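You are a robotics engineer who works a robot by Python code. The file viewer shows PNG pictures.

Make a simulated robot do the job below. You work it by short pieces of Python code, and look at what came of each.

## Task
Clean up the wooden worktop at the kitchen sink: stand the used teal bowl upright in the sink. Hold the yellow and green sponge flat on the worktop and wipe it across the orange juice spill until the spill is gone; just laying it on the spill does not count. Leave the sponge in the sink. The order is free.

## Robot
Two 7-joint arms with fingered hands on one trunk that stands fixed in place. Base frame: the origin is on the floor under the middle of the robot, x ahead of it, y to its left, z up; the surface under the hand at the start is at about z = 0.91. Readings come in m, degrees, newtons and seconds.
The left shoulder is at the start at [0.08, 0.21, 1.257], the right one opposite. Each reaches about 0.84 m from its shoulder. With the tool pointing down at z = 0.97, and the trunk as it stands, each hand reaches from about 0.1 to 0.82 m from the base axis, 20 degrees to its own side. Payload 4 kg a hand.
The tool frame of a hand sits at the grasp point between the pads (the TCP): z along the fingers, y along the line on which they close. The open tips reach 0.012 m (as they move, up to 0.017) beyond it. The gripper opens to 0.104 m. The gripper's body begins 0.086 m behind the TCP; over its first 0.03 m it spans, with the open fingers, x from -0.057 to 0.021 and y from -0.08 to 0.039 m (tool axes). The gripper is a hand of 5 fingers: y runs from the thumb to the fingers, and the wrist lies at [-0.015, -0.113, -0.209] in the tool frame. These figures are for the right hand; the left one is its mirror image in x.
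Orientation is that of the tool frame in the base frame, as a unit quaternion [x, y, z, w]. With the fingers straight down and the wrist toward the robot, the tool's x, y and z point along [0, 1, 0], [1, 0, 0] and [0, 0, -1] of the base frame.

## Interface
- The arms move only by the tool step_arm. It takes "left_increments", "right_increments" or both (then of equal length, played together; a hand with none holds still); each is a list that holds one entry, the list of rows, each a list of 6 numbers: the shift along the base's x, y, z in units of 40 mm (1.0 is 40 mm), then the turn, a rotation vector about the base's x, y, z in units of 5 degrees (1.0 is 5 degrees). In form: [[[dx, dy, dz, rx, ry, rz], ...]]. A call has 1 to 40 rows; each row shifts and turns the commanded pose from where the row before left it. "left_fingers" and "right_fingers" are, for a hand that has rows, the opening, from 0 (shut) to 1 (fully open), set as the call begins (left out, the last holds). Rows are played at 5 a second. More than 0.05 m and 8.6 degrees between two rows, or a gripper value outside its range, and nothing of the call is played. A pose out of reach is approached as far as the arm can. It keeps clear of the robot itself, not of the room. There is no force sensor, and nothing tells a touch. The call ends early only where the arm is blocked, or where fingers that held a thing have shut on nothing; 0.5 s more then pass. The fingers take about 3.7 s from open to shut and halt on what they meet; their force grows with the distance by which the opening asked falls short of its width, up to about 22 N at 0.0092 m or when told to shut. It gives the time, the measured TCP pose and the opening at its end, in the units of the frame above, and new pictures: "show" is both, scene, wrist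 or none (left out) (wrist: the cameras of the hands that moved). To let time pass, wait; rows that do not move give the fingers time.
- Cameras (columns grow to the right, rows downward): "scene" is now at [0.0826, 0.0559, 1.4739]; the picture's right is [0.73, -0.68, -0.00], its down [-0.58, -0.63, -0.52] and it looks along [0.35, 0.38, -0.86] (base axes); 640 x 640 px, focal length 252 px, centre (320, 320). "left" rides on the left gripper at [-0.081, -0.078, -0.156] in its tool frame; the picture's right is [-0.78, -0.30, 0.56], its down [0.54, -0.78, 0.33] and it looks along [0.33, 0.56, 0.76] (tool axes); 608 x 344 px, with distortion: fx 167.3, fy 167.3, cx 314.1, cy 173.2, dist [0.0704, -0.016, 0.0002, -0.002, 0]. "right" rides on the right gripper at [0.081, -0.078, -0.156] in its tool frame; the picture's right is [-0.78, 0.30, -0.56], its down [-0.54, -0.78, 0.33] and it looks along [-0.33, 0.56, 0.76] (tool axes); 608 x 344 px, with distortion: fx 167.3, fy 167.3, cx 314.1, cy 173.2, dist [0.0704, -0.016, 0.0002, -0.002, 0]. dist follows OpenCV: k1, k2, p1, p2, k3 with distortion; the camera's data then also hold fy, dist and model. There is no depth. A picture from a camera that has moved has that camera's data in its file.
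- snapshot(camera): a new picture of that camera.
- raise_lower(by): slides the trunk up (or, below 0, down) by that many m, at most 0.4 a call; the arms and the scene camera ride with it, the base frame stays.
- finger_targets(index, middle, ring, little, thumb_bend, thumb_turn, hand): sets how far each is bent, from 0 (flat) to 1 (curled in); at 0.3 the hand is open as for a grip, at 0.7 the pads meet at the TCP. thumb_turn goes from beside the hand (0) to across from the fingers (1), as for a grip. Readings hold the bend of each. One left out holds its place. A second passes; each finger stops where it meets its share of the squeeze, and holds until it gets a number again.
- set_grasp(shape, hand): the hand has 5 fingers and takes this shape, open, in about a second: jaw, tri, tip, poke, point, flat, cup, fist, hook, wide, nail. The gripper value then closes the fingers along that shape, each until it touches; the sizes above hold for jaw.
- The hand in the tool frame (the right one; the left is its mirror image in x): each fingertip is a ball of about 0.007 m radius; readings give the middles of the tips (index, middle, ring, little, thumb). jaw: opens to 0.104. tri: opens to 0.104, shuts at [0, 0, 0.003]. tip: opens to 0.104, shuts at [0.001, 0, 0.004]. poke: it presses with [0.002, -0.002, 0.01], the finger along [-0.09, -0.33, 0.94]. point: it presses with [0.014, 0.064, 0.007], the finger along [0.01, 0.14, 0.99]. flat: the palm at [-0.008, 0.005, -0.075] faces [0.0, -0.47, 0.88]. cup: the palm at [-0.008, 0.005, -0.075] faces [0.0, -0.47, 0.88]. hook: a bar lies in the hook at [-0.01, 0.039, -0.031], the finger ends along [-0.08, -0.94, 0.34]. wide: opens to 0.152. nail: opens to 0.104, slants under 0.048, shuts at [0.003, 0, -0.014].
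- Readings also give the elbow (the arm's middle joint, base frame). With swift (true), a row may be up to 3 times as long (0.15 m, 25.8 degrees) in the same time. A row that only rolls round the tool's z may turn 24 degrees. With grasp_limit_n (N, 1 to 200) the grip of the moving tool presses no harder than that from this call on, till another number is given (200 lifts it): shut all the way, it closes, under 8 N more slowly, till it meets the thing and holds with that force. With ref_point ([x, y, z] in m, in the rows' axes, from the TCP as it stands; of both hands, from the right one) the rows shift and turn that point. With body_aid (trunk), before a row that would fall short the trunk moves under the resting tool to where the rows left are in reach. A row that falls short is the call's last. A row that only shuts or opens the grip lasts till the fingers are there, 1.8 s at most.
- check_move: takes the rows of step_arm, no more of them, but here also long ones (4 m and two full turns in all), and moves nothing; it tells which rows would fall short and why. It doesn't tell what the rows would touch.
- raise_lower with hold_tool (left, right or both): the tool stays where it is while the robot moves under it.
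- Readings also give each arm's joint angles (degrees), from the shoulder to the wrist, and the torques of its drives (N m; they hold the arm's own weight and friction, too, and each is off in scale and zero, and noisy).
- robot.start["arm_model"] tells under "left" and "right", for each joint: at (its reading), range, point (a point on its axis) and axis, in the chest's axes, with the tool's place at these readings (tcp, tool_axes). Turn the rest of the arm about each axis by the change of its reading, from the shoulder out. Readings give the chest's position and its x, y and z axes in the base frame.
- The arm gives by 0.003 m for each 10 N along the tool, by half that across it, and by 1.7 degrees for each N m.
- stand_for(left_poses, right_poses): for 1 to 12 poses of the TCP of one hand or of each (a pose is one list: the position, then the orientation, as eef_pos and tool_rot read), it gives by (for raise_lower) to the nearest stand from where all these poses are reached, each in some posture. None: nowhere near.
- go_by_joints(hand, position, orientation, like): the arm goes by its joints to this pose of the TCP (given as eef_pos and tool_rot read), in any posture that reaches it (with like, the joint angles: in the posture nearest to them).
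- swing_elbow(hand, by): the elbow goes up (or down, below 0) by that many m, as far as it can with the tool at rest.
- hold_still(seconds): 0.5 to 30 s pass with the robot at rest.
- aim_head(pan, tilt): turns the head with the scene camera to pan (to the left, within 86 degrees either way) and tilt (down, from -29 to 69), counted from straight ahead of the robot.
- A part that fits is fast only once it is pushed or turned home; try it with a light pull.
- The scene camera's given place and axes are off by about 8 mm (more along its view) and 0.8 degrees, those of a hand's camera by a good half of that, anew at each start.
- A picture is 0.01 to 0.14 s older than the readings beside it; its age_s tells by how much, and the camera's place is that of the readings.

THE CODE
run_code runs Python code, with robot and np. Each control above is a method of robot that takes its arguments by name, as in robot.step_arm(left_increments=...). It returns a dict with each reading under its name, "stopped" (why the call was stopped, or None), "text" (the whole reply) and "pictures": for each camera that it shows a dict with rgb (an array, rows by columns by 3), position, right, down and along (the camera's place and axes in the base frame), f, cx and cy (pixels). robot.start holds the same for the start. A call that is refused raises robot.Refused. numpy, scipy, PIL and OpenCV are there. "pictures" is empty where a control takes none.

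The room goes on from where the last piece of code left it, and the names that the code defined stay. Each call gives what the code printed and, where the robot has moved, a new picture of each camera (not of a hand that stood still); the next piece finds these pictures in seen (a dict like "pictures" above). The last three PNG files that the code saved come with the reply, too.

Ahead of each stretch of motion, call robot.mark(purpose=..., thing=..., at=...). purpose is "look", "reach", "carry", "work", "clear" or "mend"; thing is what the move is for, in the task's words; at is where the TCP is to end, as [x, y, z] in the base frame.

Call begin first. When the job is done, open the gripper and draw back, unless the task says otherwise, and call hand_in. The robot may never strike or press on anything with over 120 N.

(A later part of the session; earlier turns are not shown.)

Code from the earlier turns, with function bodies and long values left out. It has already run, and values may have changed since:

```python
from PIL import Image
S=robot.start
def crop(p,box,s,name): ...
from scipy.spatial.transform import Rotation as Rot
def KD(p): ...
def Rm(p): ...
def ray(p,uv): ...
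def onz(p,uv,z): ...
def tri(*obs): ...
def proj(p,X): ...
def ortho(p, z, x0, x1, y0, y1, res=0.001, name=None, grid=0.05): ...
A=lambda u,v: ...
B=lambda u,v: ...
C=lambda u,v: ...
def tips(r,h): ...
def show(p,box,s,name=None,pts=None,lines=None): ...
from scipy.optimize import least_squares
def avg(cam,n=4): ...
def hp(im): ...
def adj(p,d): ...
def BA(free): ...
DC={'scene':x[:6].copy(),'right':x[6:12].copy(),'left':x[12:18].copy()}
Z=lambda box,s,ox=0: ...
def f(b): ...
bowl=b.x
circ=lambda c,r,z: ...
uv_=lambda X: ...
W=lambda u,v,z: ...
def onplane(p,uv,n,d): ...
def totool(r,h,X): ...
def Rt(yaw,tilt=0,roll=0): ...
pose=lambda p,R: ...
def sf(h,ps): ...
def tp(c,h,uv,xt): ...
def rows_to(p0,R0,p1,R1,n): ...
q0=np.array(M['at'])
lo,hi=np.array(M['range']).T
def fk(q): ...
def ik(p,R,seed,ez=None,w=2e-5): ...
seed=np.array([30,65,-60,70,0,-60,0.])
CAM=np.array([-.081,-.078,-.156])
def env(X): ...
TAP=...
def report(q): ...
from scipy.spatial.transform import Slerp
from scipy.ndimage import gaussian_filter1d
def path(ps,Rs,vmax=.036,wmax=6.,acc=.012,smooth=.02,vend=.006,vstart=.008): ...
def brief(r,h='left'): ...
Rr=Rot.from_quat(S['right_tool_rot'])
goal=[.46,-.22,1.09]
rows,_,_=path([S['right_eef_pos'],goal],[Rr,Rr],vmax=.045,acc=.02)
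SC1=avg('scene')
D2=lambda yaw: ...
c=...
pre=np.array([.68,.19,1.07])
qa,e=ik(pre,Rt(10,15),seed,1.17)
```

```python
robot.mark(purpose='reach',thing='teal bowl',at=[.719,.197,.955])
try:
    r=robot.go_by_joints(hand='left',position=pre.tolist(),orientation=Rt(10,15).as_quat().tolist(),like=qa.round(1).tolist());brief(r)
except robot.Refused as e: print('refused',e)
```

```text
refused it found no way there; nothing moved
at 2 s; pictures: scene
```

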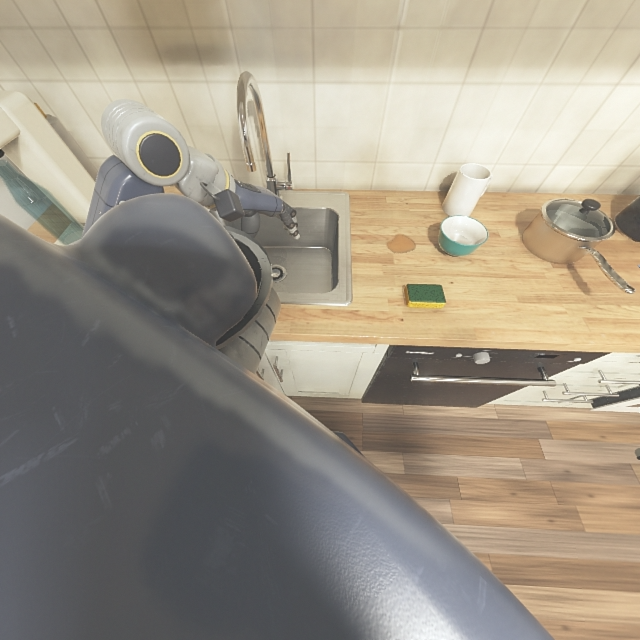

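```python
def evalpath(qs,qe):
    P=np.array([fk(qs+(qe-qs)*t)[0] for t in np.linspace(0,1,21)])
    d=P[-1]-P[0];t=np.clip((P-P[0])@d/(d@d),0,1)
    return min(P[0,2],P[-1,2])-P[:,2].min(),np.linalg.norm(P-P[0]-t[:,None]*d,axis=1).max(),P[:,2].min()
res=[]
for p in ([.68,.2,1.05],[.6,.25,1.05],[.52,.28,1.05],[.45,.3,1.06]):
  for yaw in (0,30,55):
    for tilt in (15,35,50):
      for ez in (.98,1.03,1.12):
        q,e=ik(np.array(p),Rt(yaw,tilt),np.array([20,30,-20,110,20,-80,0.]),ez)
        if e<.002: res.append((evalpath(q0,q),p,yaw,tilt,ez,q.round(0)))
res.sort(key=lambda a:a[0][0])
for a in res[:40]: print(np.array(a[0]),*a[1:])
```

```text
[0.    0.151 1.06 ] [0.45, 0.3, 1.06] 0 50 1.12 [-62. -60.  56. 128. -47. -21.  94.]
[0.022 0.076 1.038] [0.45, 0.3, 1.06] 0 50 1.03 [-44. -38.  57. 128.  28. -15.   4.]
[0.063 0.185 0.997] [0.45, 0.3, 1.06] 0 15 1.12 [ 90.  63. -83. 127.  45. -66.  32.]
[0.067 0.18  0.983] [0.52, 0.28, 1.05] 0 15 1.12 [ 74.  63. -80. 114.  39. -66.  36.]
[0.081 0.173 0.969] [0.52, 0.28, 1.05] 0 35 1.12 [  88.   62. -101.  121.    6.  -41.   58.]
[0.084 0.194 0.976] [0.45, 0.3, 1.06] 30 15 1.12 [ 70.  63. -84. 129.  19. -98.  70.]
[0.087 0.174 0.973] [0.45, 0.3, 1.06] 0 15 1.03 [ 83.  42. -67. 127.  39. -81.  15.]
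[0.087 0.184 0.963] [0.6, 0.25, 1.05] 0 15 1.12 [ 56.  64. -73.  98.  35. -65.  36.]
[0.091 0.215 0.959] [0.52, 0.28, 1.05] 30 15 1.12 [ 57.  63. -80. 114.  17. -95.  70.]
[0.097 0.19  0.953] [0.52, 0.28, 1.05] 0 15 1.03 [ 64.  42. -60. 114.  31. -78.  17.]
[0.098 0.174 0.953] [0.52, 0.28, 1.05] 0 35 1.03 [ 91.  41. -90. 121.  16. -45.  27.]
[0.1   0.177 0.95 ] [0.6, 0.25, 1.05] 0 35 1.12 [ 67.  62. -92. 106.   6. -44.  62.]
[0.101 0.148 0.959] [0.45, 0.3, 1.06] 0 50 0.98 [ 34. -15.   3. 128.  59. -44. -52.]
[0.111 0.231 0.939] [0.52, 0.28, 1.05] 30 35 1.12 [  61.   62. -100.  119.  -11.  -91.   85.]
[0.114 0.196 0.946] [0.45, 0.3, 1.06] 0 15 0.98 [ 58.  25. -35. 127.  29. -93.  -3.]
[0.115 0.171 0.945] [0.45, 0.3, 1.06] 0 35 1.12 [ 37.  -1.  -3. 132.  35. -66. -28.]
[0.115 0.171 0.945] [0.45, 0.3, 1.06] 0 35 1.03 [ 37.  -1.  -3. 132.  35. -66. -28.]
[0.115 0.244 0.935] [0.6, 0.25, 1.05] 30 15 1.12 [ 41.  64. -72.  96.  14. -91.  67.]
[0.115 0.171 0.945] [0.45, 0.3, 1.06] 0 35 0.98 [ 37.  -1.  -3. 132.  35. -66. -28.]
[0.116 0.217 0.944] [0.45, 0.3, 1.06] 30 15 1.03 [  64.   42.  -69.  129.    5. -103.   48.]
[0.118 0.197 0.932] [0.52, 0.28, 1.05] 0 35 0.98 [ 87.  23. -77. 121.  21. -51.   4.]
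[0.12  0.216 0.93 ] [0.68, 0.2, 1.05] 0 15 1.12 [ 35.  64. -63.  79.  30. -64.  34.]
[0.12  0.168 0.93 ] [0.52, 0.28, 1.05] 0 50 0.98 [ 31.  -4.  -8. 118.  43. -35. -39.]
[0.123 0.196 0.927] [0.6, 0.25, 1.05] 0 35 1.03 [ 64.  42. -74. 106.  10. -47.  32.]
[0.125 0.176 0.925] [0.52, 0.28, 1.05] 0 50 1.03 [ 37.  -5. -14. 118.  43. -35. -40.]
[0.127 0.206 0.923] [0.68, 0.2, 1.05] 0 35 1.12 [ 47.  63. -83.  89.   5. -45.  62.]
[0.13  0.215 0.92 ] [0.6, 0.25, 1.05] 0 15 1.03 [ 40.  43. -43.  98.  22. -77.  14.]
[0.131 0.258 0.919] [0.6, 0.25, 1.05] 30 35 1.12 [ 45.  63. -90. 102.  -8. -87.  83.]
[0.131 0.235 0.919] [0.52, 0.28, 1.05] 30 15 1.03 [ 47.  43. -60. 114.  -0. -98.  48.]
[0.133 0.205 0.917] [0.52, 0.28, 1.05] 0 15 0.98 [ 30.  27. -15. 114.  17. -88.  -5.]
[0.134 0.198 0.916] [0.6, 0.25, 1.05] 0 50 1.12 [  71.   62. -106.  105.  -34.  -39.   96.]
[0.145 0.3   0.905] [0.6, 0.25, 1.05] 55 15 1.12 [  26.   64.  -66.   83.    4. -110.   82.]
[0.146 0.243 0.904] [0.52, 0.28, 1.05] 30 35 1.03 [ 63.  41. -89. 119. -23. -85.  64.]
[0.149 0.229 0.911] [0.45, 0.3, 1.06] 30 15 0.98 [  42.   25.  -41.  129.  -10. -102.   27.]
[0.152 0.215 0.898] [0.6, 0.25, 1.05] 0 35 0.98 [ 45.  24. -43. 106.  12. -51.   7.]
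[0.152 0.21  0.898] [0.6, 0.25, 1.05] 0 50 1.03 [ 76.  40. -91. 105. -22. -29.  61.]
[0.154 0.283 0.896] [0.6, 0.25, 1.05] 30 50 1.12 [  45.   62. -102.  100.  -27.  -89.   96.]
[0.159 0.285 0.891] [0.68, 0.2, 1.05] 30 15 1.12 [ 21.  65. -60.  73.   7. -86.  63.]
[0.161 0.204 0.889] [0.52, 0.28, 1.05] 55 15 1.12 [-59.  63.  75. 103. -83. -59.  20.]
[0.161 0.23  0.889] [0.68, 0.2, 1.05] 0 50 1.12 [ 50.  62. -96.  89. -30. -42.  95.]
at 2 s; pictures: none, as the robot has not moved
```

```python
res=[]
for p in ([.68,.23,1.04],[.62,.25,1.04],[.56,.27,1.04],[.50,.29,1.04],[.45,.31,1.05]):
  for yaw in (-25,-12,0):
    for tilt in (10,20):
      for ez in (1.12,1.2,1.26):
        q,e=ik(np.array(p),Rt(yaw,tilt),np.array([70,70,-85,110,40,-55,35.]),ez)
        if e<.002 and q[0]<102: res.append((evalpath(q0,q),p,yaw,tilt,ez,q.round(0)))
res.sort(key=lambda a:a[0][0])
for a in res[:45]: print(np.array(a[0]),*a[1:])
```

```text
[0.007 0.36  1.033] [0.5, 0.29, 1.04] -25 20 1.26 [  86.   90. -103.  108.   91.  -21.   -7.]
[0.011 0.355 1.039] [0.45, 0.31, 1.05] -25 20 1.26 [  98.   90. -101.  115.  102.  -24.  -20.]
[0.013 0.345 1.027] [0.5, 0.29, 1.04] -25 10 1.26 [ 81.  90. -97. 105.  89. -37.  -1.]
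[0.016 0.357 1.024] [0.56, 0.27, 1.04] -25 20 1.26 [  73.   90. -102.   98.   87.  -21.    1.]
[0.016 0.337 1.034] [0.45, 0.31, 1.05] -25 10 1.26 [ 92.  90. -95. 112.  94. -39.  -8.]
[0.019 0.3   1.021] [0.5, 0.29, 1.04] -25 20 1.2 [ 88.  79. -95. 108.  84. -32.  -8.]
[0.02  0.346 1.02 ] [0.56, 0.27, 1.04] -25 10 1.26 [ 68.  90. -96.  94.  88. -37.   2.]
[0.021 0.334 1.019] [0.5, 0.29, 1.04] -12 10 1.26 [ 80.  90. -97. 111.  65. -40.  31.]
[0.021 0.299 1.029] [0.45, 0.31, 1.05] -25 20 1.2 [100.  79. -94. 115.  92. -35. -17.]
[0.022 0.36  1.018] [0.62, 0.25, 1.04] -25 20 1.26 [  61.   90. -102.   86.   90.  -21.    0.]
[0.023 0.328 1.027] [0.45, 0.31, 1.05] -12 10 1.26 [ 92.  90. -95. 119.  71. -41.  23.]
[0.024 0.285 1.016] [0.5, 0.29, 1.04] -25 10 1.2 [ 81.  79. -88. 105.  81. -47.  -2.]
[0.026 0.335 1.024] [0.45, 0.31, 1.05] -12 20 1.26 [  98.   90. -102.  122.   57.  -25.   31.]
[0.026 0.334 1.014] [0.5, 0.29, 1.04] -12 20 1.26 [  85.   90. -104.  115.   47.  -27.   44.]
[0.026 0.292 1.014] [0.56, 0.27, 1.04] -25 20 1.2 [ 75.  79. -93.  98.  80. -32.  -2.]
[0.027 0.282 1.023] [0.45, 0.31, 1.05] -25 10 1.2 [ 92.  79. -87. 112.  86. -50.  -8.]
[0.028 0.353 1.012] [0.62, 0.25, 1.04] -25 10 1.26 [ 56.  90. -96.  81.  91. -37.  -0.]
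[0.028 0.374 1.012] [0.68, 0.23, 1.04] -25 20 1.26 [  49.   90. -102.   72.   99.  -22.   -7.]
[0.028 0.323 1.012] [0.5, 0.29, 1.04] 0 10 1.26 [ 76.  90. -97. 115.  51. -50.  54.]
[0.029 0.335 1.011] [0.56, 0.27, 1.04] -12 10 1.26 [ 67.  90. -97. 100.  66. -41.  33.]
[0.03  0.277 1.01 ] [0.5, 0.29, 1.04] -12 10 1.2 [ 80.  79. -89. 111.  63. -50.  24.]
[0.031 0.317 1.019] [0.45, 0.31, 1.05] 0 10 1.26 [ 89.  90. -95. 123.  54. -49.  48.]
[0.031 0.282 1.009] [0.5, 0.29, 1.04] -12 20 1.2 [ 87.  79. -97. 115.  52. -36.  30.]
[0.032 0.281 1.008] [0.56, 0.27, 1.04] -25 10 1.2 [ 68.  79. -86.  94.  80. -47.   0.]
[0.032 0.286 1.018] [0.45, 0.31, 1.05] -12 20 1.2 [100.  79. -96. 122.  61. -35.  19.]
[0.033 0.275 1.017] [0.45, 0.31, 1.05] -12 10 1.2 [ 92.  79. -89. 119.  68. -51.  18.]
[0.034 0.329 1.006] [0.56, 0.27, 1.04] -12 20 1.26 [  72.   90. -103.  105.   47.  -29.   48.]
[0.035 0.217 1.005] [0.5, 0.29, 1.04] -25 20 1.12 [ 87.  63. -84. 108.  76. -47. -12.]
[0.035 0.327 1.005] [0.56, 0.27, 1.04] 0 10 1.26 [ 64.  90. -97. 103.  52. -50.  55.]
[0.036 0.221 1.014] [0.45, 0.31, 1.05] -25 20 1.12 [ 99.  63. -84. 115.  83. -50. -18.]
[0.036 0.315 1.004] [0.5, 0.29, 1.04] 0 20 1.26 [  81.   90. -104.  120.   29.  -42.   70.]
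[0.036 0.343 1.004] [0.62, 0.25, 1.04] -12 10 1.26 [ 55.  90. -96.  87.  69. -40.  30.]
[0.036 0.287 1.004] [0.62, 0.25, 1.04] -25 20 1.2 [ 62.  79. -90.  86.  80. -32.  -2.]
[0.036 0.267 1.004] [0.5, 0.29, 1.04] 0 10 1.2 [ 77.  79. -90. 115.  49. -58.  45.]
[0.038 0.37  1.002] [0.68, 0.23, 1.04] -25 10 1.26 [ 44.  90. -97.  65.  97. -37.  -6.]
[0.038 0.315 1.012] [0.45, 0.31, 1.05] 0 20 1.26 [  94.   90. -104.  128.   32.  -39.   62.]
[0.039 0.265 1.011] [0.45, 0.31, 1.05] 0 10 1.2 [ 89.  79. -89. 123.  53. -58.  40.]
[0.04  0.272 1.   ] [0.56, 0.27, 1.04] -12 10 1.2 [ 67.  79. -87. 100.  61. -51.  26.]
[0.041 0.272 0.999] [0.56, 0.27, 1.04] -12 20 1.2 [ 73.  79. -94. 105.  50. -37.  35.]
[0.041 0.333 0.999] [0.62, 0.25, 1.04] -12 20 1.26 [  60.   90. -102.   93.   50.  -29.   47.]
[0.042 0.263 0.998] [0.5, 0.29, 1.04] 0 20 1.2 [ 83.  79. -98. 120.  32. -48.  56.]
[0.042 0.316 0.998] [0.56, 0.27, 1.04] 0 20 1.26 [  68.   90. -103.  109.   31.  -43.   71.]
[0.042 0.202 0.998] [0.5, 0.29, 1.04] -25 10 1.12 [ 79.  64. -76. 105.  72. -62.  -6.]
[0.043 0.268 1.007] [0.45, 0.31, 1.05] 0 20 1.2 [ 96.  79. -98. 128.  37. -45.  48.]
[0.043 0.204 1.007] [0.45, 0.31, 1.05] -25 10 1.12 [ 90.  64. -76. 112.  77. -65. -10.]
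at 2 s; pictures: none, as the robot has not moved
```

```python
from scipy.optimize import minimize
tgt=np.array([.69,.21,1.04])
def cost(q):
    p,R,pts=fk(q);s,d,zm=evalpath(q0,q)
    return np.sum((p-tgt)**2)+(0.25*(R*Rt(0,15).inv()).magnitude())**2+300*(max(0,s-.042)**2+max(0,d-.185)**2+max(0,.985-zm)**2)+1e-3*max(0,35-q[1])**2
sols=[]
for st in ([79,63,-76,105,72,-62,-6],[60,60,-70,95,45,-62,20]):
    o=minimize(lambda a:cost(a*50),np.array(st)/50.,method='L-BFGS-B',bounds=list(zip((lo+8)/50,(hi-8)/50)),options={'maxiter':80})
    q=o.x*50;sols.append(q);p,R,_=fk(q);print(o.fun,q.round(0),np.array(evalpath(q0,q)),p,(R*Rt(0).inv()).as_euler('ZYX',degrees=True))
for t in np.linspace(0,1,11):
    q=q0+(sols[0]-q0)*t;print(report(q))
```

```text
0.020043101542039223 [ 64.  59. -78.  88.  73. -36.   2.] [0.042 0.185 0.984] [0.615 0.223 1.026] [-11.719 -25.063 -18.195]
0.0200431015424836 [ 64.  59. -78.  88.  73. -36.   2.] [0.042 0.185 0.984] [0.615 0.223 1.026] [-11.719 -25.064 -18.195]
q [-57. -66. 127. 130.  94. -96.  -0.] tcp [0.252 0.393 1.119] el [-0.082  0.426  1.126] wr [0.139 0.408 1.329] | forearm 0.256 hand 0.312 cam 0.368 tap 0.254
q [-45. -54. 106. 125.  92. -90.   0.] tcp [0.252 0.365 1.048] el [-0.104  0.364  1.075] wr [0.135 0.442 1.241] | forearm 0.250 hand 0.229 cam 0.316 tap 0.252
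q [-33. -41.  86. 121.  90. -84.   0.] tcp [0.276 0.314 0.999] el [-0.099  0.3    1.032] wr [0.141 0.438 1.15 ] | forearm 0.209 hand 0.157 cam 0.263 tap 0.285
q [-21. -29.  65. 117.  87. -78.   0.] tcp [0.327 0.254 0.984] el [-0.069  0.246  0.998] wr [0.171 0.406 1.081] | forearm 0.157 hand 0.114 cam 0.223 tap 0.317
q [ -8. -16.  45. 113.  85. -72.   1.] tcp [0.393 0.199 1.006] el [-0.019  0.21   0.973] wr [0.227 0.365 1.049] | forearm 0.125 hand 0.110 cam 0.213 tap 0.324
q [  4.  -4.  24. 109.  83. -66.   1.] tcp [0.46  0.157 1.056] el [0.042 0.199 0.958] wr [0.295 0.329 1.056] | forearm 0.118 hand 0.142 cam 0.234 tap 0.329
q [ 16.   9.   4. 104.  81. -60.   1.] tcp [0.514 0.127 1.114] el [0.105 0.215 0.957] wr [0.357 0.305 1.093] | forearm 0.119 hand 0.181 cam 0.273 tap 0.337
q [ 28.  21. -17. 100.  79. -54.   1.] tcp [0.553 0.106 1.153] el [0.158 0.257 0.97 ] wr [0.404 0.291 1.139] | forearm 0.105 hand 0.227 cam 0.311 tap 0.350
q [ 40.  34. -37.  96.  77. -48.   1.] tcp [0.584 0.102 1.154] el [0.19  0.317 0.998] wr [0.433 0.286 1.172] | forearm 0.092 hand 0.258 cam 0.324 tap 0.346
q [ 52.  46. -58.  92.  75. -42.   2.] tcp [0.609 0.134 1.108] el [0.196 0.384 1.042] wr [0.45  0.297 1.178] | forearm 0.130 hand 0.239 cam 0.299 tap 0.304
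q [ 64.  59. -78.  88.  73. -36.   2.] tcp [0.615 0.223 1.026] el [0.175 0.446 1.098] wr [0.45  0.339 1.154] | forearm 0.186 hand 0.186 cam 0.239 tap 0.256
at 2 s; pictures: none, as the robot has not moved
```

```python
qe=sols[0].copy();p,R,_=fk(qe);p=p+[.003,.002,0]
robot.mark(purpose='reach',thing='teal bowl',at=[.718,.207,.955])
try:
    r=robot.go_by_joints(hand='left',position=p.tolist(),orientation=R.as_quat().tolist(),like=qe.round(1).tolist());brief(r);cp,cR=p,R
except robot.Refused as e: print('refused',e)
```

```text
refused it found no way there; nothing moved
at 2 s; pictures: scene
```

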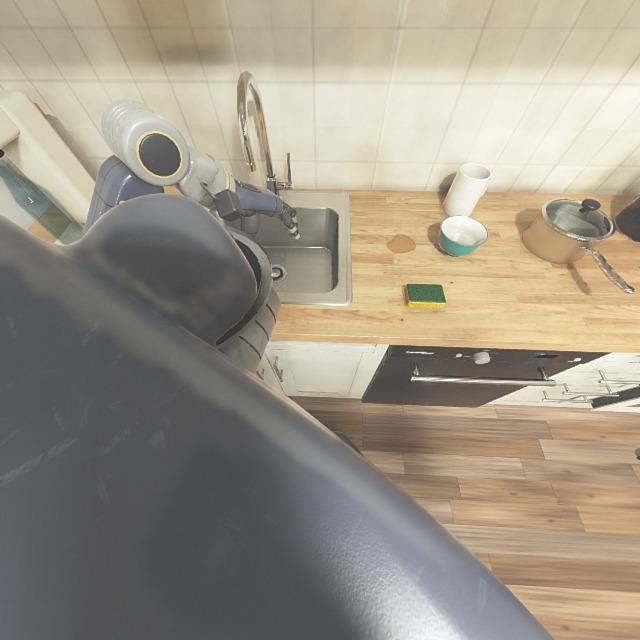

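```python
p0=np.array(r['left_eef_pos']);R0=Rot.from_quat(r['left_tool_rot'])
pre=np.array([.69,.207,1.04])
out=[]
for mid in ([.40,.20,1.03],[.36,.2,1.0],[.40,.28,1.03],[.32,.26,1.0],[.42,.12,1.03]):
    for yaw,tilt in ((0,15),(0,35),(20,30),(-20,25)):
        rows,_,_=path([p0,mid,pre],[R0,Rt(yaw,tilt),Rt(0,15)],smooth=.03)
        t=robot.check_move(left_increments=[rows])['text'].split('\n')[0]
        print(mid,yaw,tilt,len(rows),t[:170])
```

```text
[0.4, 0.2, 1.03] 0 15 18 left hand would fall short: row 5, 6, 7, 8, 13, 14, 15, 16, 17, 18 (row 5: the arm would meet the robot's body; short by 0.003 m and 0.0 degrees; another posture of the a
[0.4, 0.2, 1.03] 0 35 18 left hand would fall short: row 4, 5, 6, 7, 8, 14, 15, 16, 17, 18 (row 4: the arm would meet the robot's body; short by 0.012 m and 2.0 degrees; another posture of the ar
[0.4, 0.2, 1.03] 20 30 18 left hand would fall short: row 4, 5, 6, 7, 8, 14, 15, 16, 17, 18 (row 4: the arm would meet the robot's body; short by 0.032 m and 4.0 degrees; another posture of the ar
[0.4, 0.2, 1.03] -20 25 18 left hand would fall short: row 12, 13, 14, 15, 16, 17, 18 (row 12: joint 1 at its end (1 is at the shoulder); short by 0.011 m and 1.0 degrees; another posture of the ar
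[0.36, 0.2, 1.0] 0 15 19 left hand would fall short: row 4, 5, 6, 7, 8, 15, 16, 17, 18, 19 (row 4: the arm would meet the robot's body; short by 0.004 m and 0.0 degrees; another posture of the ar
[0.36, 0.2, 1.0] 0 35 19 left hand would fall short: row 4, 5, 6, 7, 8, 14, 15, 16, 17, 18, 19 (row 4: the arm would meet the robot's body; short by 0.024 m and 3.0 degrees; another posture of th
[0.36, 0.2, 1.0] 20 30 19 left hand would fall short: row 3, 4, 5, 6, 7, 8, 14, 15, 16, 17, 18, 19 (row 3: the arm would meet the robot's body; short by 0.006 m and 1.0 degrees; another posture of
[0.36, 0.2, 1.0] -20 25 19 every row is in reach
[0.4, 0.28, 1.03] 0 15 16 left hand would fall short: row 10, 11, 12, 13, 14, 15, 16 (row 10: joint 1, 2 at its end (1 is at the shoulder); short by 0.011 m and 0.0 degrees; another posture of the
[0.4, 0.28, 1.03] 0 35 17 every row is in reach
[0.4, 0.28, 1.03] 20 30 17 left hand would fall short: row 4, 5, 6, 7, 13, 14, 15, 16, 17 (row 4: the arm would meet the robot's body; short by 0.013 m and 2.0 degrees; another posture of the arm r
[0.4, 0.28, 1.03] -20 25 16 left hand would fall short: row 11, 12, 13, 14, 15, 16 (row 11: joint 1, 2 at its end (1 is at the shoulder); short by 0.013 m and 1.0 degrees; another posture of the arm
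[0.32, 0.26, 1.0] 0 15 18 left hand would fall short: row 4, 5, 6, 7, 13, 14, 15, 16, 17, 18 (row 4: the arm would meet the robot's body; short by 0.011 m and 1.0 degrees; another posture of the a
[0.32, 0.26, 1.0] 0 35 19 left hand would fall short: row 4, 5, 6, 7, 8, 14, 15, 16, 17, 18, 19 (row 4: the arm would meet the robot's body; short by 0.012 m and 2.0 degrees; another posture of th
[0.32, 0.26, 1.0] 20 30 19 left hand would fall short: row 3, 4, 5, 6, 7, 8, 14, 15, 16, 17, 18, 19 (row 3: the arm would meet the robot's body; short by 0.005 m and 1.0 degrees; another posture of
[0.32, 0.26, 1.0] -20 25 18 every row is in reach
[0.42, 0.12, 1.03] 0 15 20 left hand would fall short: row 5, 6, 7, 8, 9, 10, 17, 18, 19, 20 (row 5: the arm would meet the robot's body; short by 0.024 m and 1.0 degrees; another posture of the ar
[0.42, 0.12, 1.03] 0 35 20 left hand would fall short: row 4, 5, 6, 7, 8, 9, 10, 16, 17, 18, 19, 20 (row 4: the arm would meet the robot's body; short by 0.016 m and 2.0 degrees; another posture of
[0.42, 0.12, 1.03] 20 30 20 left hand would fall short: row 4, 5, 6, 7, 8, 9, 10, 17, 18, 19, 20 (row 4: the arm would meet the robot's body; short by 0.029 m and 3.0 degrees; another posture of the
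[0.42, 0.12, 1.03] -20 25 20 left hand would fall short: row 6, 7, 8, 9, 10, 16, 17, 18, 19, 20 (row 6: the arm would meet the robot's body; short by 0.031 m and 3.0 degrees; another posture of the a
at 2 s; pictures: scene
```

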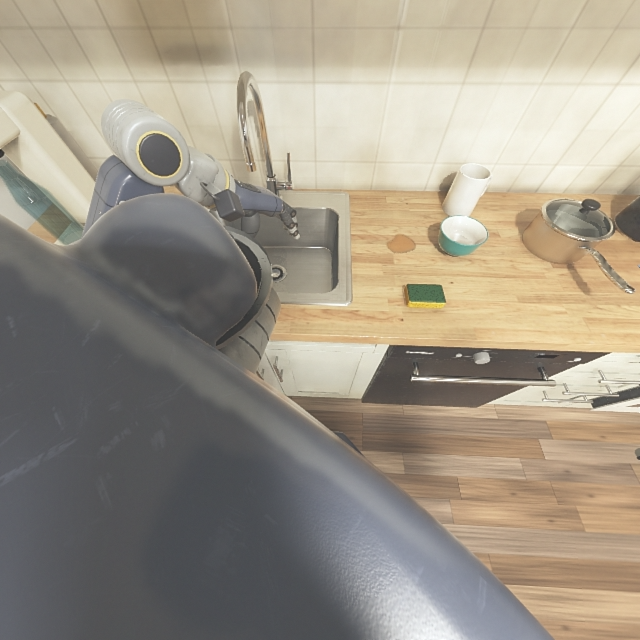

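```python
grasp=np.array([.718,.207,.955])
sinkp=W(.76,.28,.78)-.056*D2(95)
tail=rows_to(pre,Rt(0,15),grasp,Rt(0,15),1)+rows_to(grasp,Rt(0,15),W(.72,.08,1.0),Rt(80,15),6)+rows_to(W(.72,.08,1.0),Rt(80,15),sinkp,Rt(95,15),3)
for mid in ([.40,.28,1.03],[.40,.28,1.0],[.36,.28,1.02],[.40,.32,1.0],[.44,.28,1.0],[.40,.25,1.0],[.36,.32,1.0]):
    for yaw,tilt in ((0,35),(0,25),(-10,30),(-10,20)):
        rows,_,_=path([p0,mid,pre],[R0,Rt(yaw,tilt),Rt(0,15)],smooth=.03)
        t=robot.check_move(left_increments=[rows+tail])['text'].split('\n')[0]
        print(mid,yaw,tilt,len(rows),t[:150])
```

```text
[0.4, 0.28, 1.03] 0 35 17 every row is in reach
[0.4, 0.28, 1.03] 0 25 16 every row is in reach
[0.4, 0.28, 1.03] -10 30 16 every row is in reach
[0.4, 0.28, 1.03] -10 20 16 left hand would fall short: row 11, 12, 13, 14, 15, 16, 17, 18, 19, 20, 21, 22 (row 11: joint 1, 2 at its end (1 is at the shoulder); short by 0.026 m
[0.4, 0.28, 1.0] 0 35 17 every row is in reach
[0.4, 0.28, 1.0] 0 25 17 every row is in reach
[0.4, 0.28, 1.0] -10 30 17 every row is in reach
[0.4, 0.28, 1.0] -10 20 17 left hand would fall short: row 12, 13, 14, 15, 16, 17, 18, 19, 20, 21, 22, 23 (row 12: joint 1 at its end (1 is at the shoulder); short by 0.031 m an
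[0.36, 0.28, 1.02] 0 35 18 every row is in reach
[0.36, 0.28, 1.02] 0 25 17 every row is in reach
[0.36, 0.28, 1.02] -10 30 17 every row is in reach
[0.36, 0.28, 1.02] -10 20 17 left hand would fall short: row 12, 13, 14, 15, 16, 17, 18, 19, 20, 21, 22, 23 (row 12: joint 1, 2 at its end (1 is at the shoulder); short by 0.035 m
[0.4, 0.32, 1.0] 0 35 17 every row is in reach
[0.4, 0.32, 1.0] 0 25 17 every row is in reach
[0.4, 0.32, 1.0] -10 30 17 every row is in reach
[0.4, 0.32, 1.0] -10 20 17 left hand would fall short: row 12, 13, 14, 15, 16, 17, 18, 19, 20, 21, 22, 23 (row 12: joint 1 at its end (1 is at the shoulder); short by 0.027 m an
[0.44, 0.28, 1.0] 0 35 17 every row is in reach
[0.44, 0.28, 1.0] 0 25 17 left hand would fall short: row 12, 13, 14, 15, 16, 17, 18, 19, 20, 21, 22, 23 (row 12: joint 1 at its end (1 is at the shoulder); short by 0.03 m and
[0.44, 0.28, 1.0] -10 30 17 every row is in reach
[0.44, 0.28, 1.0] -10 20 17 left hand would fall short: row 12, 13, 14, 15, 16, 17, 18, 19, 20, 21, 22, 23 (row 12: joint 1 at its end (1 is at the shoulder); short by 0.029 m an
[0.4, 0.25, 1.0] 0 35 17 every row is in reach
[0.4, 0.25, 1.0] 0 25 17 every row is in reach
[0.4, 0.25, 1.0] -10 30 17 every row is in reach
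[0.4, 0.25, 1.0] -10 20 17 left hand would fall short: row 12, 13, 14, 15, 16, 17, 18, 19, 20, 21, 22, 23 (row 12: joint 1 at its end (1 is at the shoulder); short by 0.036 m an
[0.36, 0.32, 1.0] 0 35 18 every row is in reach
[0.36, 0.32, 1.0] 0 25 17 every row is in reach
[0.36, 0.32, 1.0] -10 30 18 every row is in reach
[0.36, 0.32, 1.0] -10 20 17 left hand would fall short: row 12, 13, 14, 15, 16, 17, 18, 19, 20, 21, 22, 23 (row 12: joint 1, 2 at its end (1 is at the shoulder); short by 0.025 m
at 2 s; pictures: scene
```

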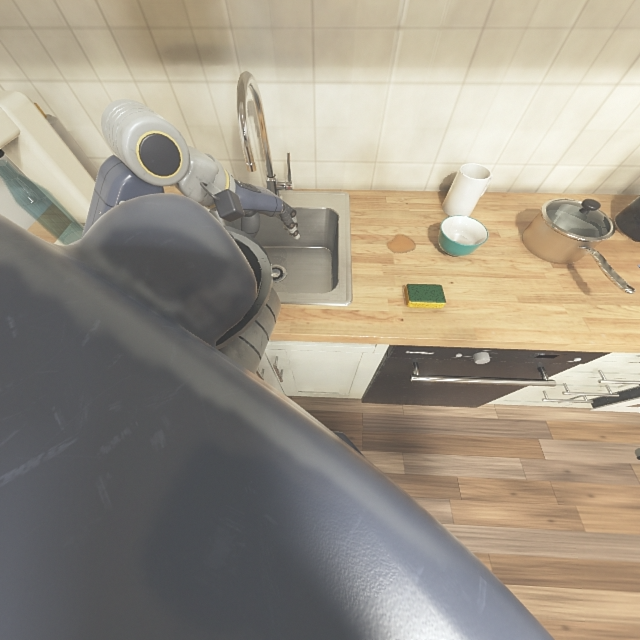

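```python
rows,PP,RR=path([p0,[.39,.29,1.025],pre],[R0,Rt(-3,32),Rt(0,15)],smooth=.03)
t=robot.check_move(left_increments=[rows+tail])['text'].split('\n')[0];print(t)
if t.startswith('every'):
    robot.mark(purpose='reach',thing='teal bowl',at=grasp.tolist())
    r=robot.step_arm(left_increments=[rows],left_fingers=.58);brief(r);cp,cR=pre.copy(),Rt(0,15)
```

```text
every row is in reach
t 6.8 stopped None
  eef_pos [0.6886, 0.2058, 1.0403]
  tool_rot [0.702, 0.699, 0.096, 0.093]
  finger_gap 0.0609
  bend [0.47, 0.47, 0.47, 0.47, 0.47, 0.99]
  fingertips [[-0.006, 0.0358, 0.0044], [0.0115, 0.0372, 0.0048], [0.0272, 0.0379, -0.0005], [0.042, 0.0388, -0.0125], [0.0001, -0.038, 0.0029]]
  joint angles [-23.4, 53.0, 42.1, 77.4, -16.7, -67.8, -23.1]
  joint torques [-0.32, 13.34, -2.6, 4.67, 0.41, 1.03, -0.01]
  elbow [0.2868, 0.1075, 1.0624]
  chest [0.0028, -0.0002, 1.256]
at 7 s; pictures: scene, left
```

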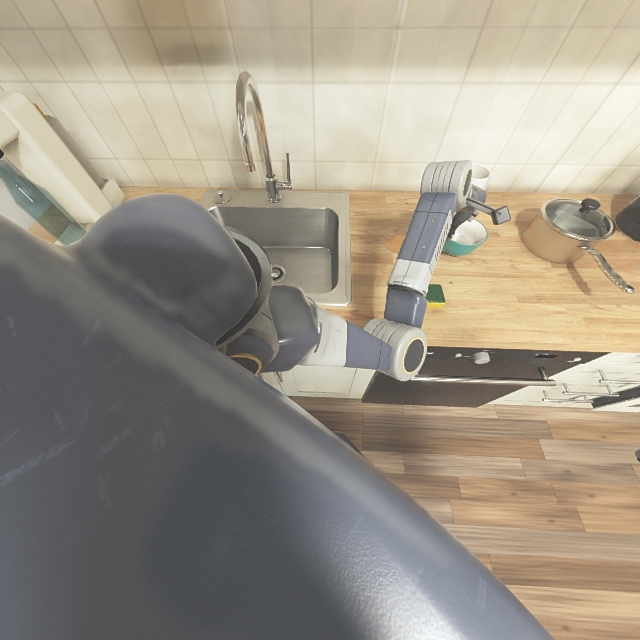

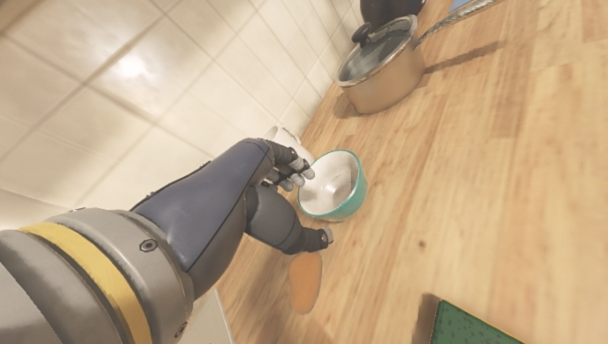

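```python
LE2=avg('left');SC2=avg('scene');r2=r
l2=adj(LE2,DC['left'])
L=[circ(bowl,bowl[3],bowl[2]),circ(bowl,.048,.925)]
show(l2,(265,130,440,325),6,'a.png',pts=np.r_[tips(r,'left'),[[.6544,.1407,.9093],[.5995,.1505,.937]]],lines=L)
show(adj(SC2,DC['scene']),(190,150,370,320),6,'b.png');
```

```text
at 7 s; pictures: a.png, b.png
```

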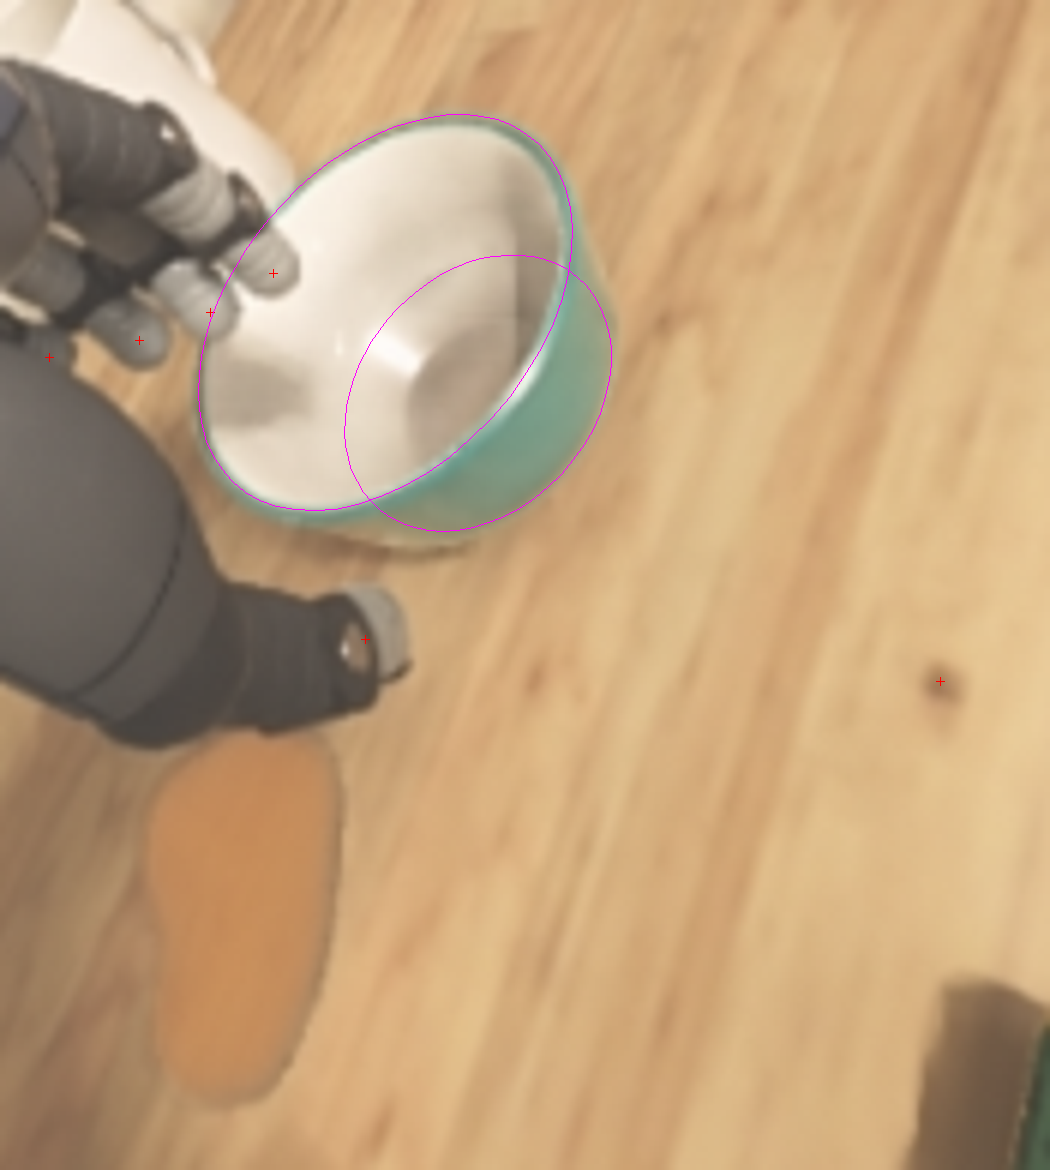

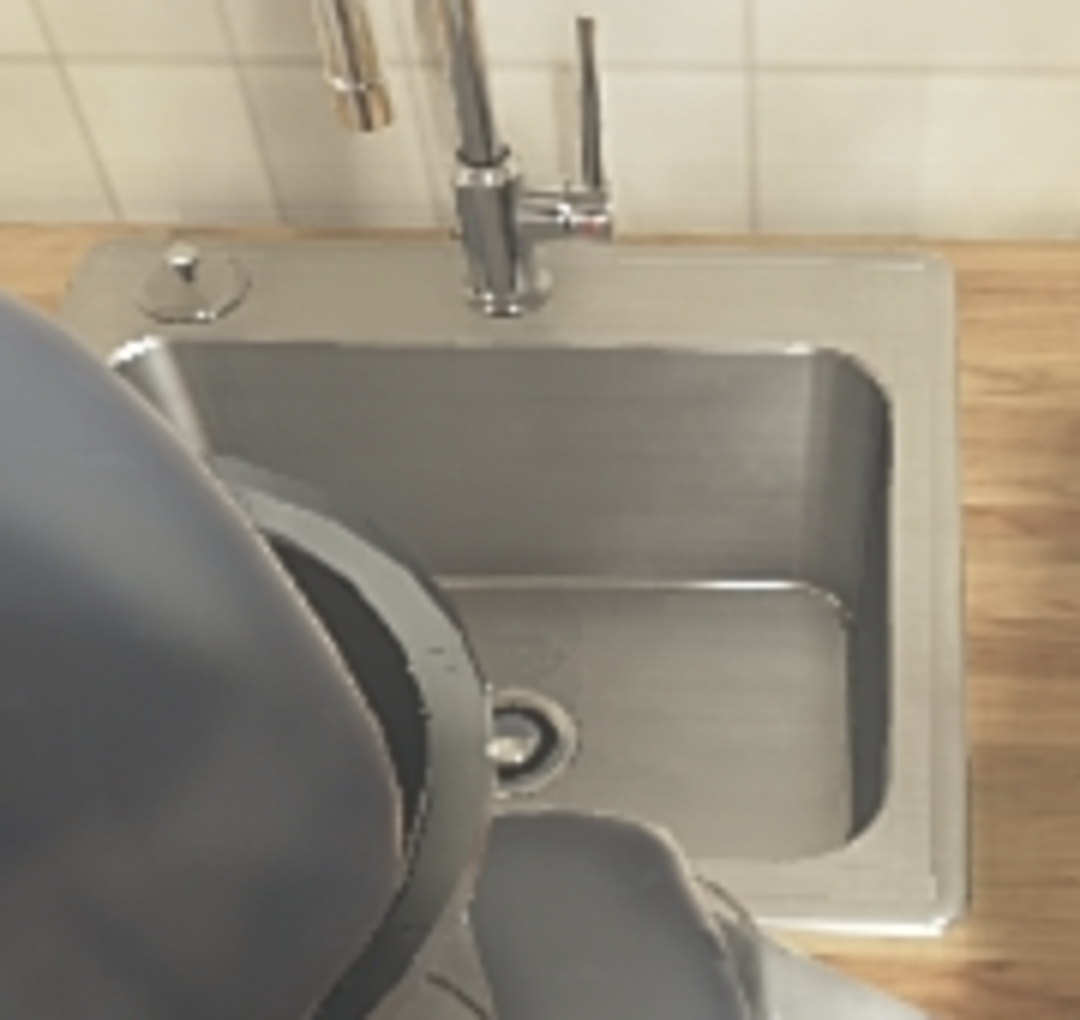

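```python
def go(ps,Rs,fingers=None,extra={},**kw):
    global cp,cR,r
    rows,PP,RR=path([cp]+list(ps),[cR]+list(Rs),**kw)
    t=robot.check_move(left_increments=[rows])['text'].split('\n')[0]
    if not t.startswith('every'): raise RuntimeError(t)
    a=dict(extra)
    if fingers is not None: a['left_fingers']=fingers
    r=robot.step_arm(left_increments=[rows],**a)
    cp,cR=np.array(ps[-1],float),Rs[-1]
    print(len(rows),'rows; cmd',cp.round(4).tolist());brief(r)
    if r['stopped']: raise RuntimeError(r['text'])
    return r
def grip(v,n=1,**a):
    global r
    r=robot.step_arm(left_increments=[[[0]*6]*n],left_fingers=v,**a);brief(r);return r
grasp=np.array([.719,.2075,.954])
robot.mark(purpose='reach',thing='teal bowl',at=grasp.tolist())
go([[.708,.2075,1.0],grasp],[Rt(0,15)]*2,fingers=.42,vmax=.025,acc=.008,smooth=.01)
grip(0,2)
```

```text
6 rows; cmd [0.719, 0.2075, 0.954]
t 8.4 stopped None
  eef_pos [0.7185, 0.2052, 0.953]
  tool_rot [0.702, 0.699, 0.095, 0.094]
  finger_gap 0.0436
  bend [0.53, 0.53, 0.53, 0.53, 0.52, 1.0]
  fingertips [[-0.0064, 0.0273, 0.0032], [0.0099, 0.03, 0.0041], [0.0271, 0.0292, -0.0001], [0.0422, 0.0324, -0.0122], [-0.0002, -0.0302, 0.0023]]
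  joint angles [-20.9, 49.2, 44.0, 63.7, -13.8, -52.1, -23.6]
  joint torques [0.8, 13.83, -2.52, 5.33, 0.39, 1.16, -0.05]
  elbow [0.2771, 0.118, 1.0506]
  chest [0.0029, -0.0001, 1.2561]
t 10.7 stopped None
  eef_pos [0.7184, 0.2053, 0.9531]
  tool_rot [0.702, 0.699, 0.096, 0.093]
  finger_gap 0.0
  bend [0.7, 0.71, 0.71, 0.71, 0.7, 1.0]
  fingertips [[-0.0066, 0.0034, 0.0045], [0.0109, 0.0011, 0.0029], [0.0269, 0.0036, 0.0005], [0.043, 0.0052, -0.012], [-0.0001, -0.0054, 0.0025]]
  joint angles [-20.9, 49.2, 43.9, 63.7, -13.8, -52.1, -23.6]
  joint torques [0.41, 14.08, -2.37, 5.49, 0.28, 1.05, -0.01]
  elbow [0.2771, 0.118, 1.0506]
  chest [0.0028, -0.0001, 1.2561]
at 11 s; pictures: scene, left
```

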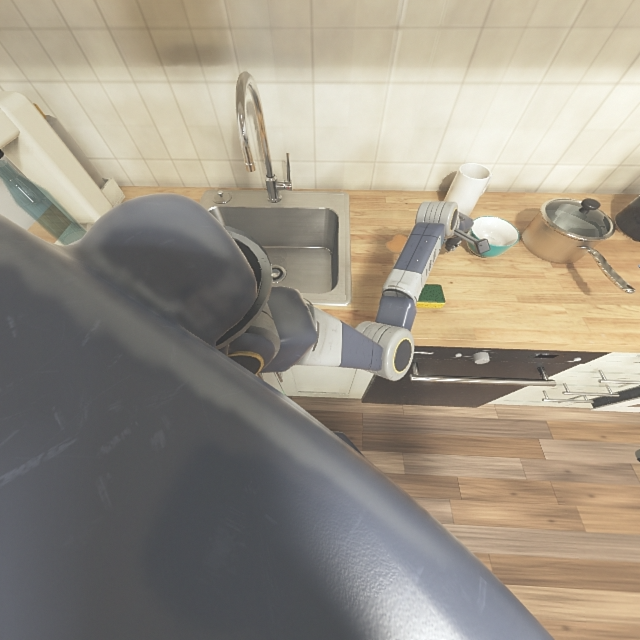

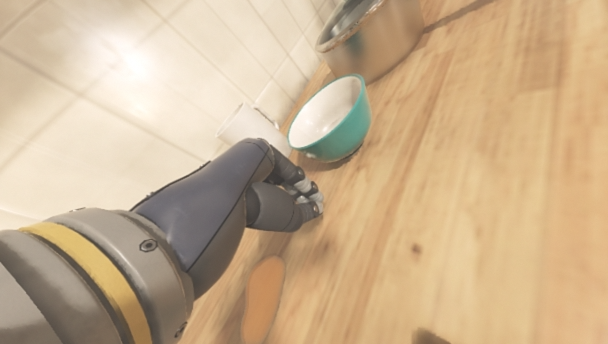

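```python
print(r['text'])
s_=robot.snapshot(camera='left');print(s_['text'][:300],s_.get('time_s'))
LE3=avg('left');SC3=avg('scene');RI3=avg('right');r3=r
l3=adj(LE3,DC['left']);s3=adj(SC3,DC['scene'])
show(l3,(260,60,400,240),6,'a.png',pts=tips(r,'left'),lines=[circ(bowl,bowl[3],bowl[2])])
Image.fromarray(np.vstack([show(SC1,(420,150,640,300),5),show(s3,(420,150,640,300),5)])).save('b.png')
```

```text
time_s: 10.7
left_eef_pos: [0.7184, 0.2053, 0.9531]
left_tool_rot: [0.702, 0.699, 0.096, 0.093]
left_finger_gap: 0.0
left_shape: jaw
left_bend: [0.7, 0.71, 0.71, 0.71, 0.7, 1.0]
left_fingertips: [[-0.0066, 0.0034, 0.0045], [0.0109, 0.0011, 0.0029], [0.0269, 0.0036, 0.0005], [0.043, 0.0052, -0.012], [-0.0001, -0.0054, 0.0025]]
left_joint angles: [-20.9, 49.2, 43.9, 63.7, -13.8, -52.1, -23.6]
left_joint torques: [0.41, 14.08, -2.37, 5.49, 0.28, 1.05, -0.01]
left_elbow: [0.2771, 0.118, 1.0506]
right_eef_pos: [0.4578, -0.2208, 1.0889]
right_tool_rot: [0.707, 0.707, -0.001, -0.002]
right_finger_gap: 0.1039
right_shape: jaw
right_bend: [0.3, 0.3, 0.3, 0.3, 0.3, 0.97]
right_fingertips: [[0.0059, 0.0578, 0.0031], [-0.011, 0.0597, 0.0039], [-0.0279, 0.0589, -0.0001], [-0.0429, 0.0568, -0.0188], [0.0005, -0.0595, 0.0016]]
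right_joint angles: [47.8, 54.3, -50.2, 120.0, 39.6, -109.2, 32.5]
right_joint torques: [1.75, 9.47, 2.51, 2.69, -0.24, 0.82, -0.01]
right_elbow: [0.2265, -0.3974, 1.0711]
left joints allow a turn about the tool's z of: [80.0, -90.0]
trunk travel left (down, up): [-0.632, 0.208]
chest position: [0.0028, -0.0001, 1.2561]
chest axes: [[1.0, 0.0, -0.0029], [0.0, 1.0, 0.0006], [0.0029, -0.0006, 1.0]]
head pan, tilt: [47.2, 58.7]
taken None
at 11 s; pictures: a.png, b.png
```

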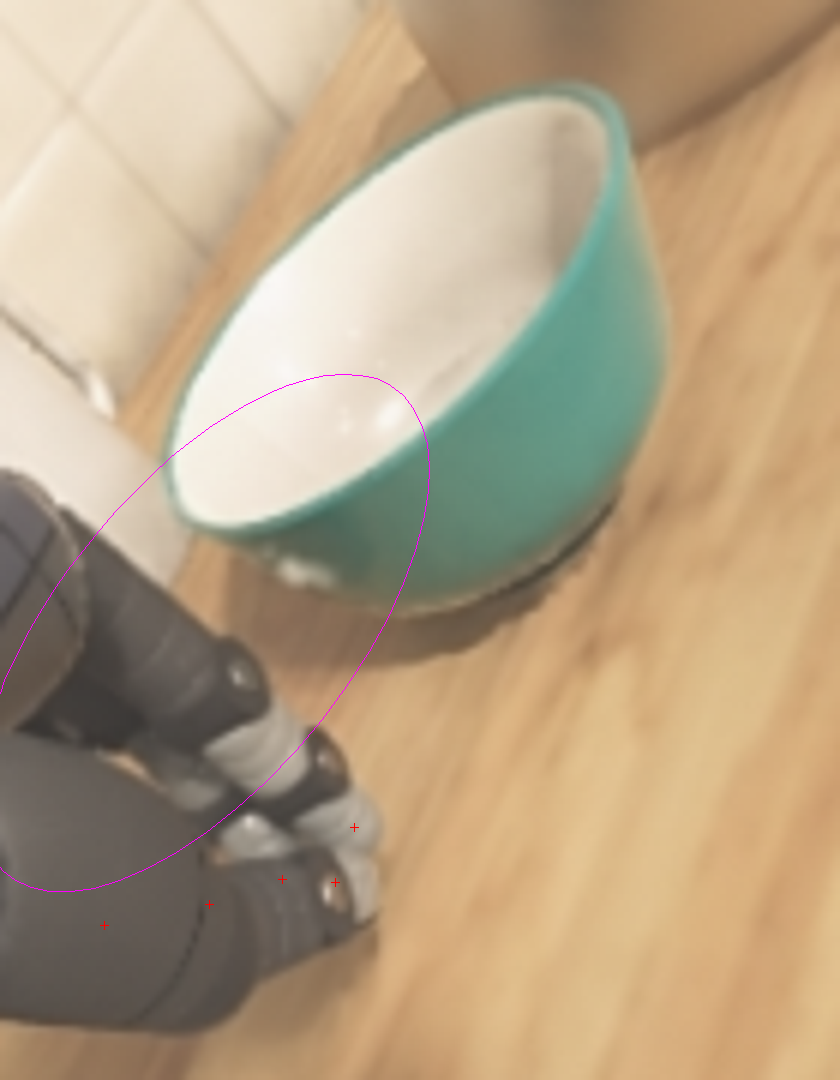

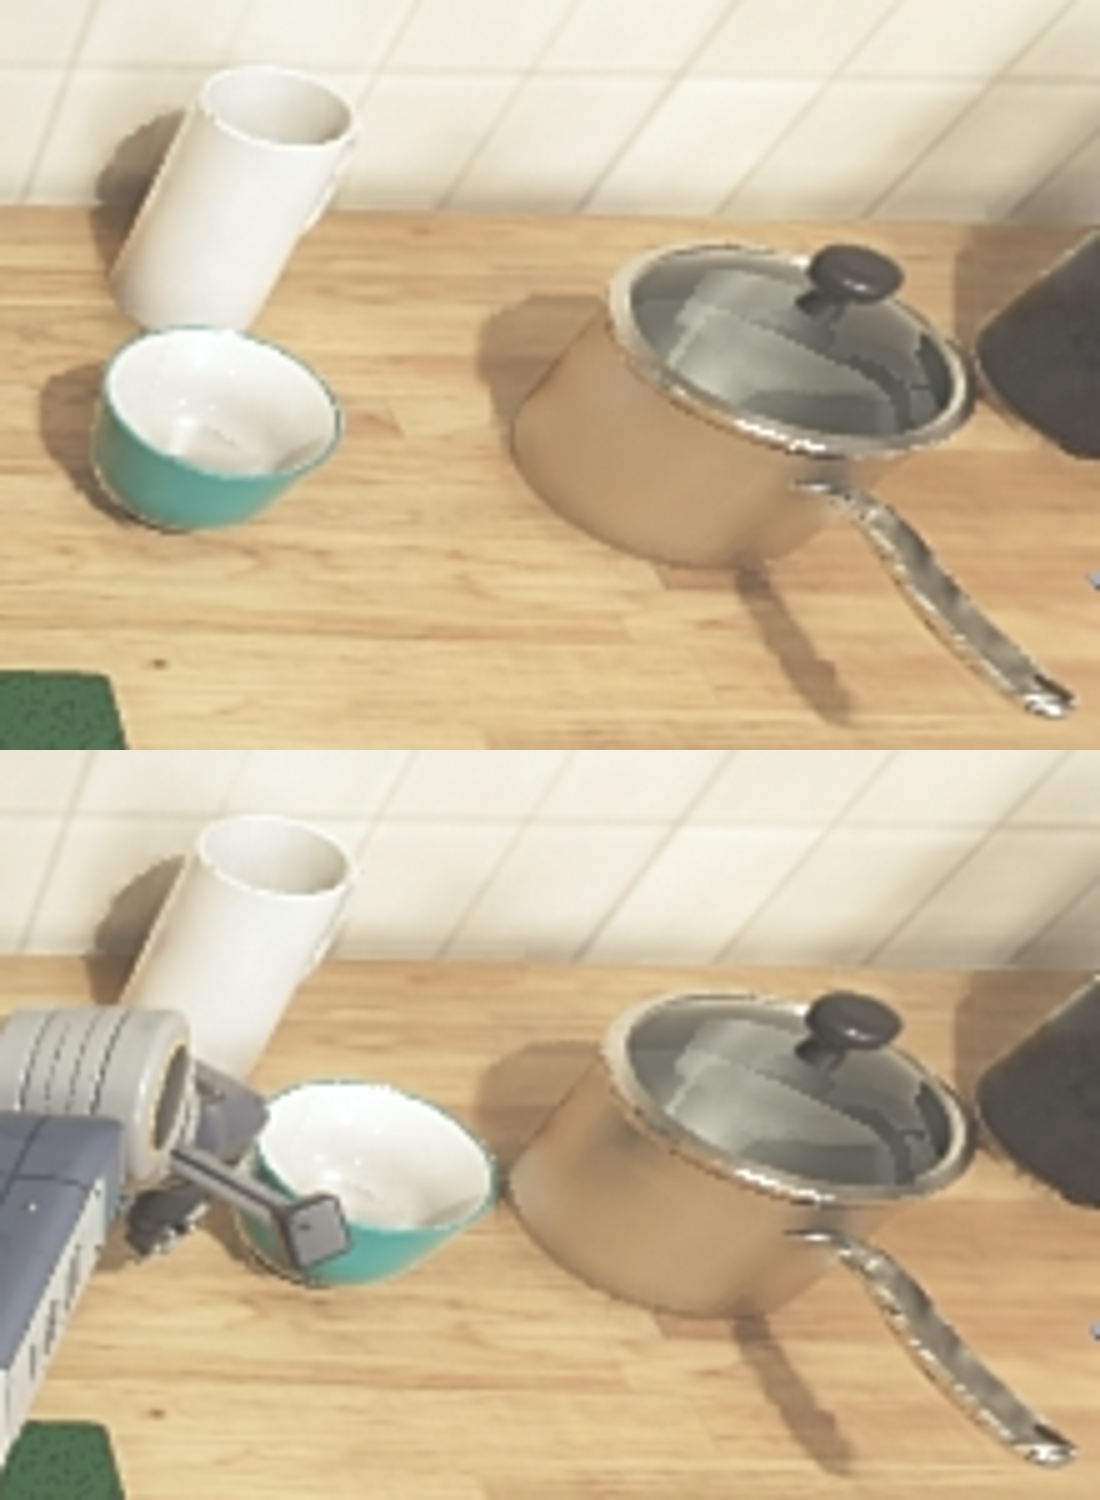

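```python
ga,gb=Z((260,60),6),Z((420,150),5)
cs3={'l':l3,'s':s3}
rim={'l':[ga(*q) for q in [(169,465),(195,365),(275,255),(400,150),(500,100),(565,88),(619,140),(595,240),(500,360),(380,460),(290,515),(220,531),(180,508)]],
's':[gb(u,v-750) for u,v in [(285,1091),(335,1081),(400,1092),(460,1125),(496,1180),(470,1220),(415,1234),(365,1226),(270,1170)]]}
def f(b): return np.array([(np.linalg.norm(onz(cs3[c],uv,b[2])[:2]-b[:2])-b[3])*(1 if c=='l' else .5) for c in rim for uv in rim[c]]+[3*(b[3]-.0638),2*(b[2]-.9805)])
b=least_squares(f,[.83,.15,.98,.064]);print(b.x.round(4).tolist(),np.abs(b.fun).max());bowl2=b.x
print(uv_(bowl2[:3])-uv_(bowl[:3]))
L=[circ(bowl2,bowl2[3],bowl2[2]),circ(bowl2,.0575,.951),circ(bowl2,.048,.925),circ(bowl2,.035,.909)]
show(l3,(260,60,400,240),6,'a.png',lines=L)
Rl=Rot.from_quat(r['left_tool_rot']).as_matrix()
for nm,q,xt in (('DIP',(325,765),-.014),('PIP',(242,678),-.015),('IP',(335,893),-.010)):
    n=Rl[:,0];print(nm,totool(r,'left',onplane(l3,ga(*q),n,n@np.array(r['left_eef_pos'])+xt)))
```

```text
[0.8339, 0.1503, 0.981, 0.0641] 0.0027207935957286322
[-0.002 -0.086  0.   ]
DIP [-0.014  0.007 -0.013]
PIP [-0.015  0.018 -0.034]
IP [-0.01  -0.016 -0.018]
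at 11 s; pictures: a.png
```

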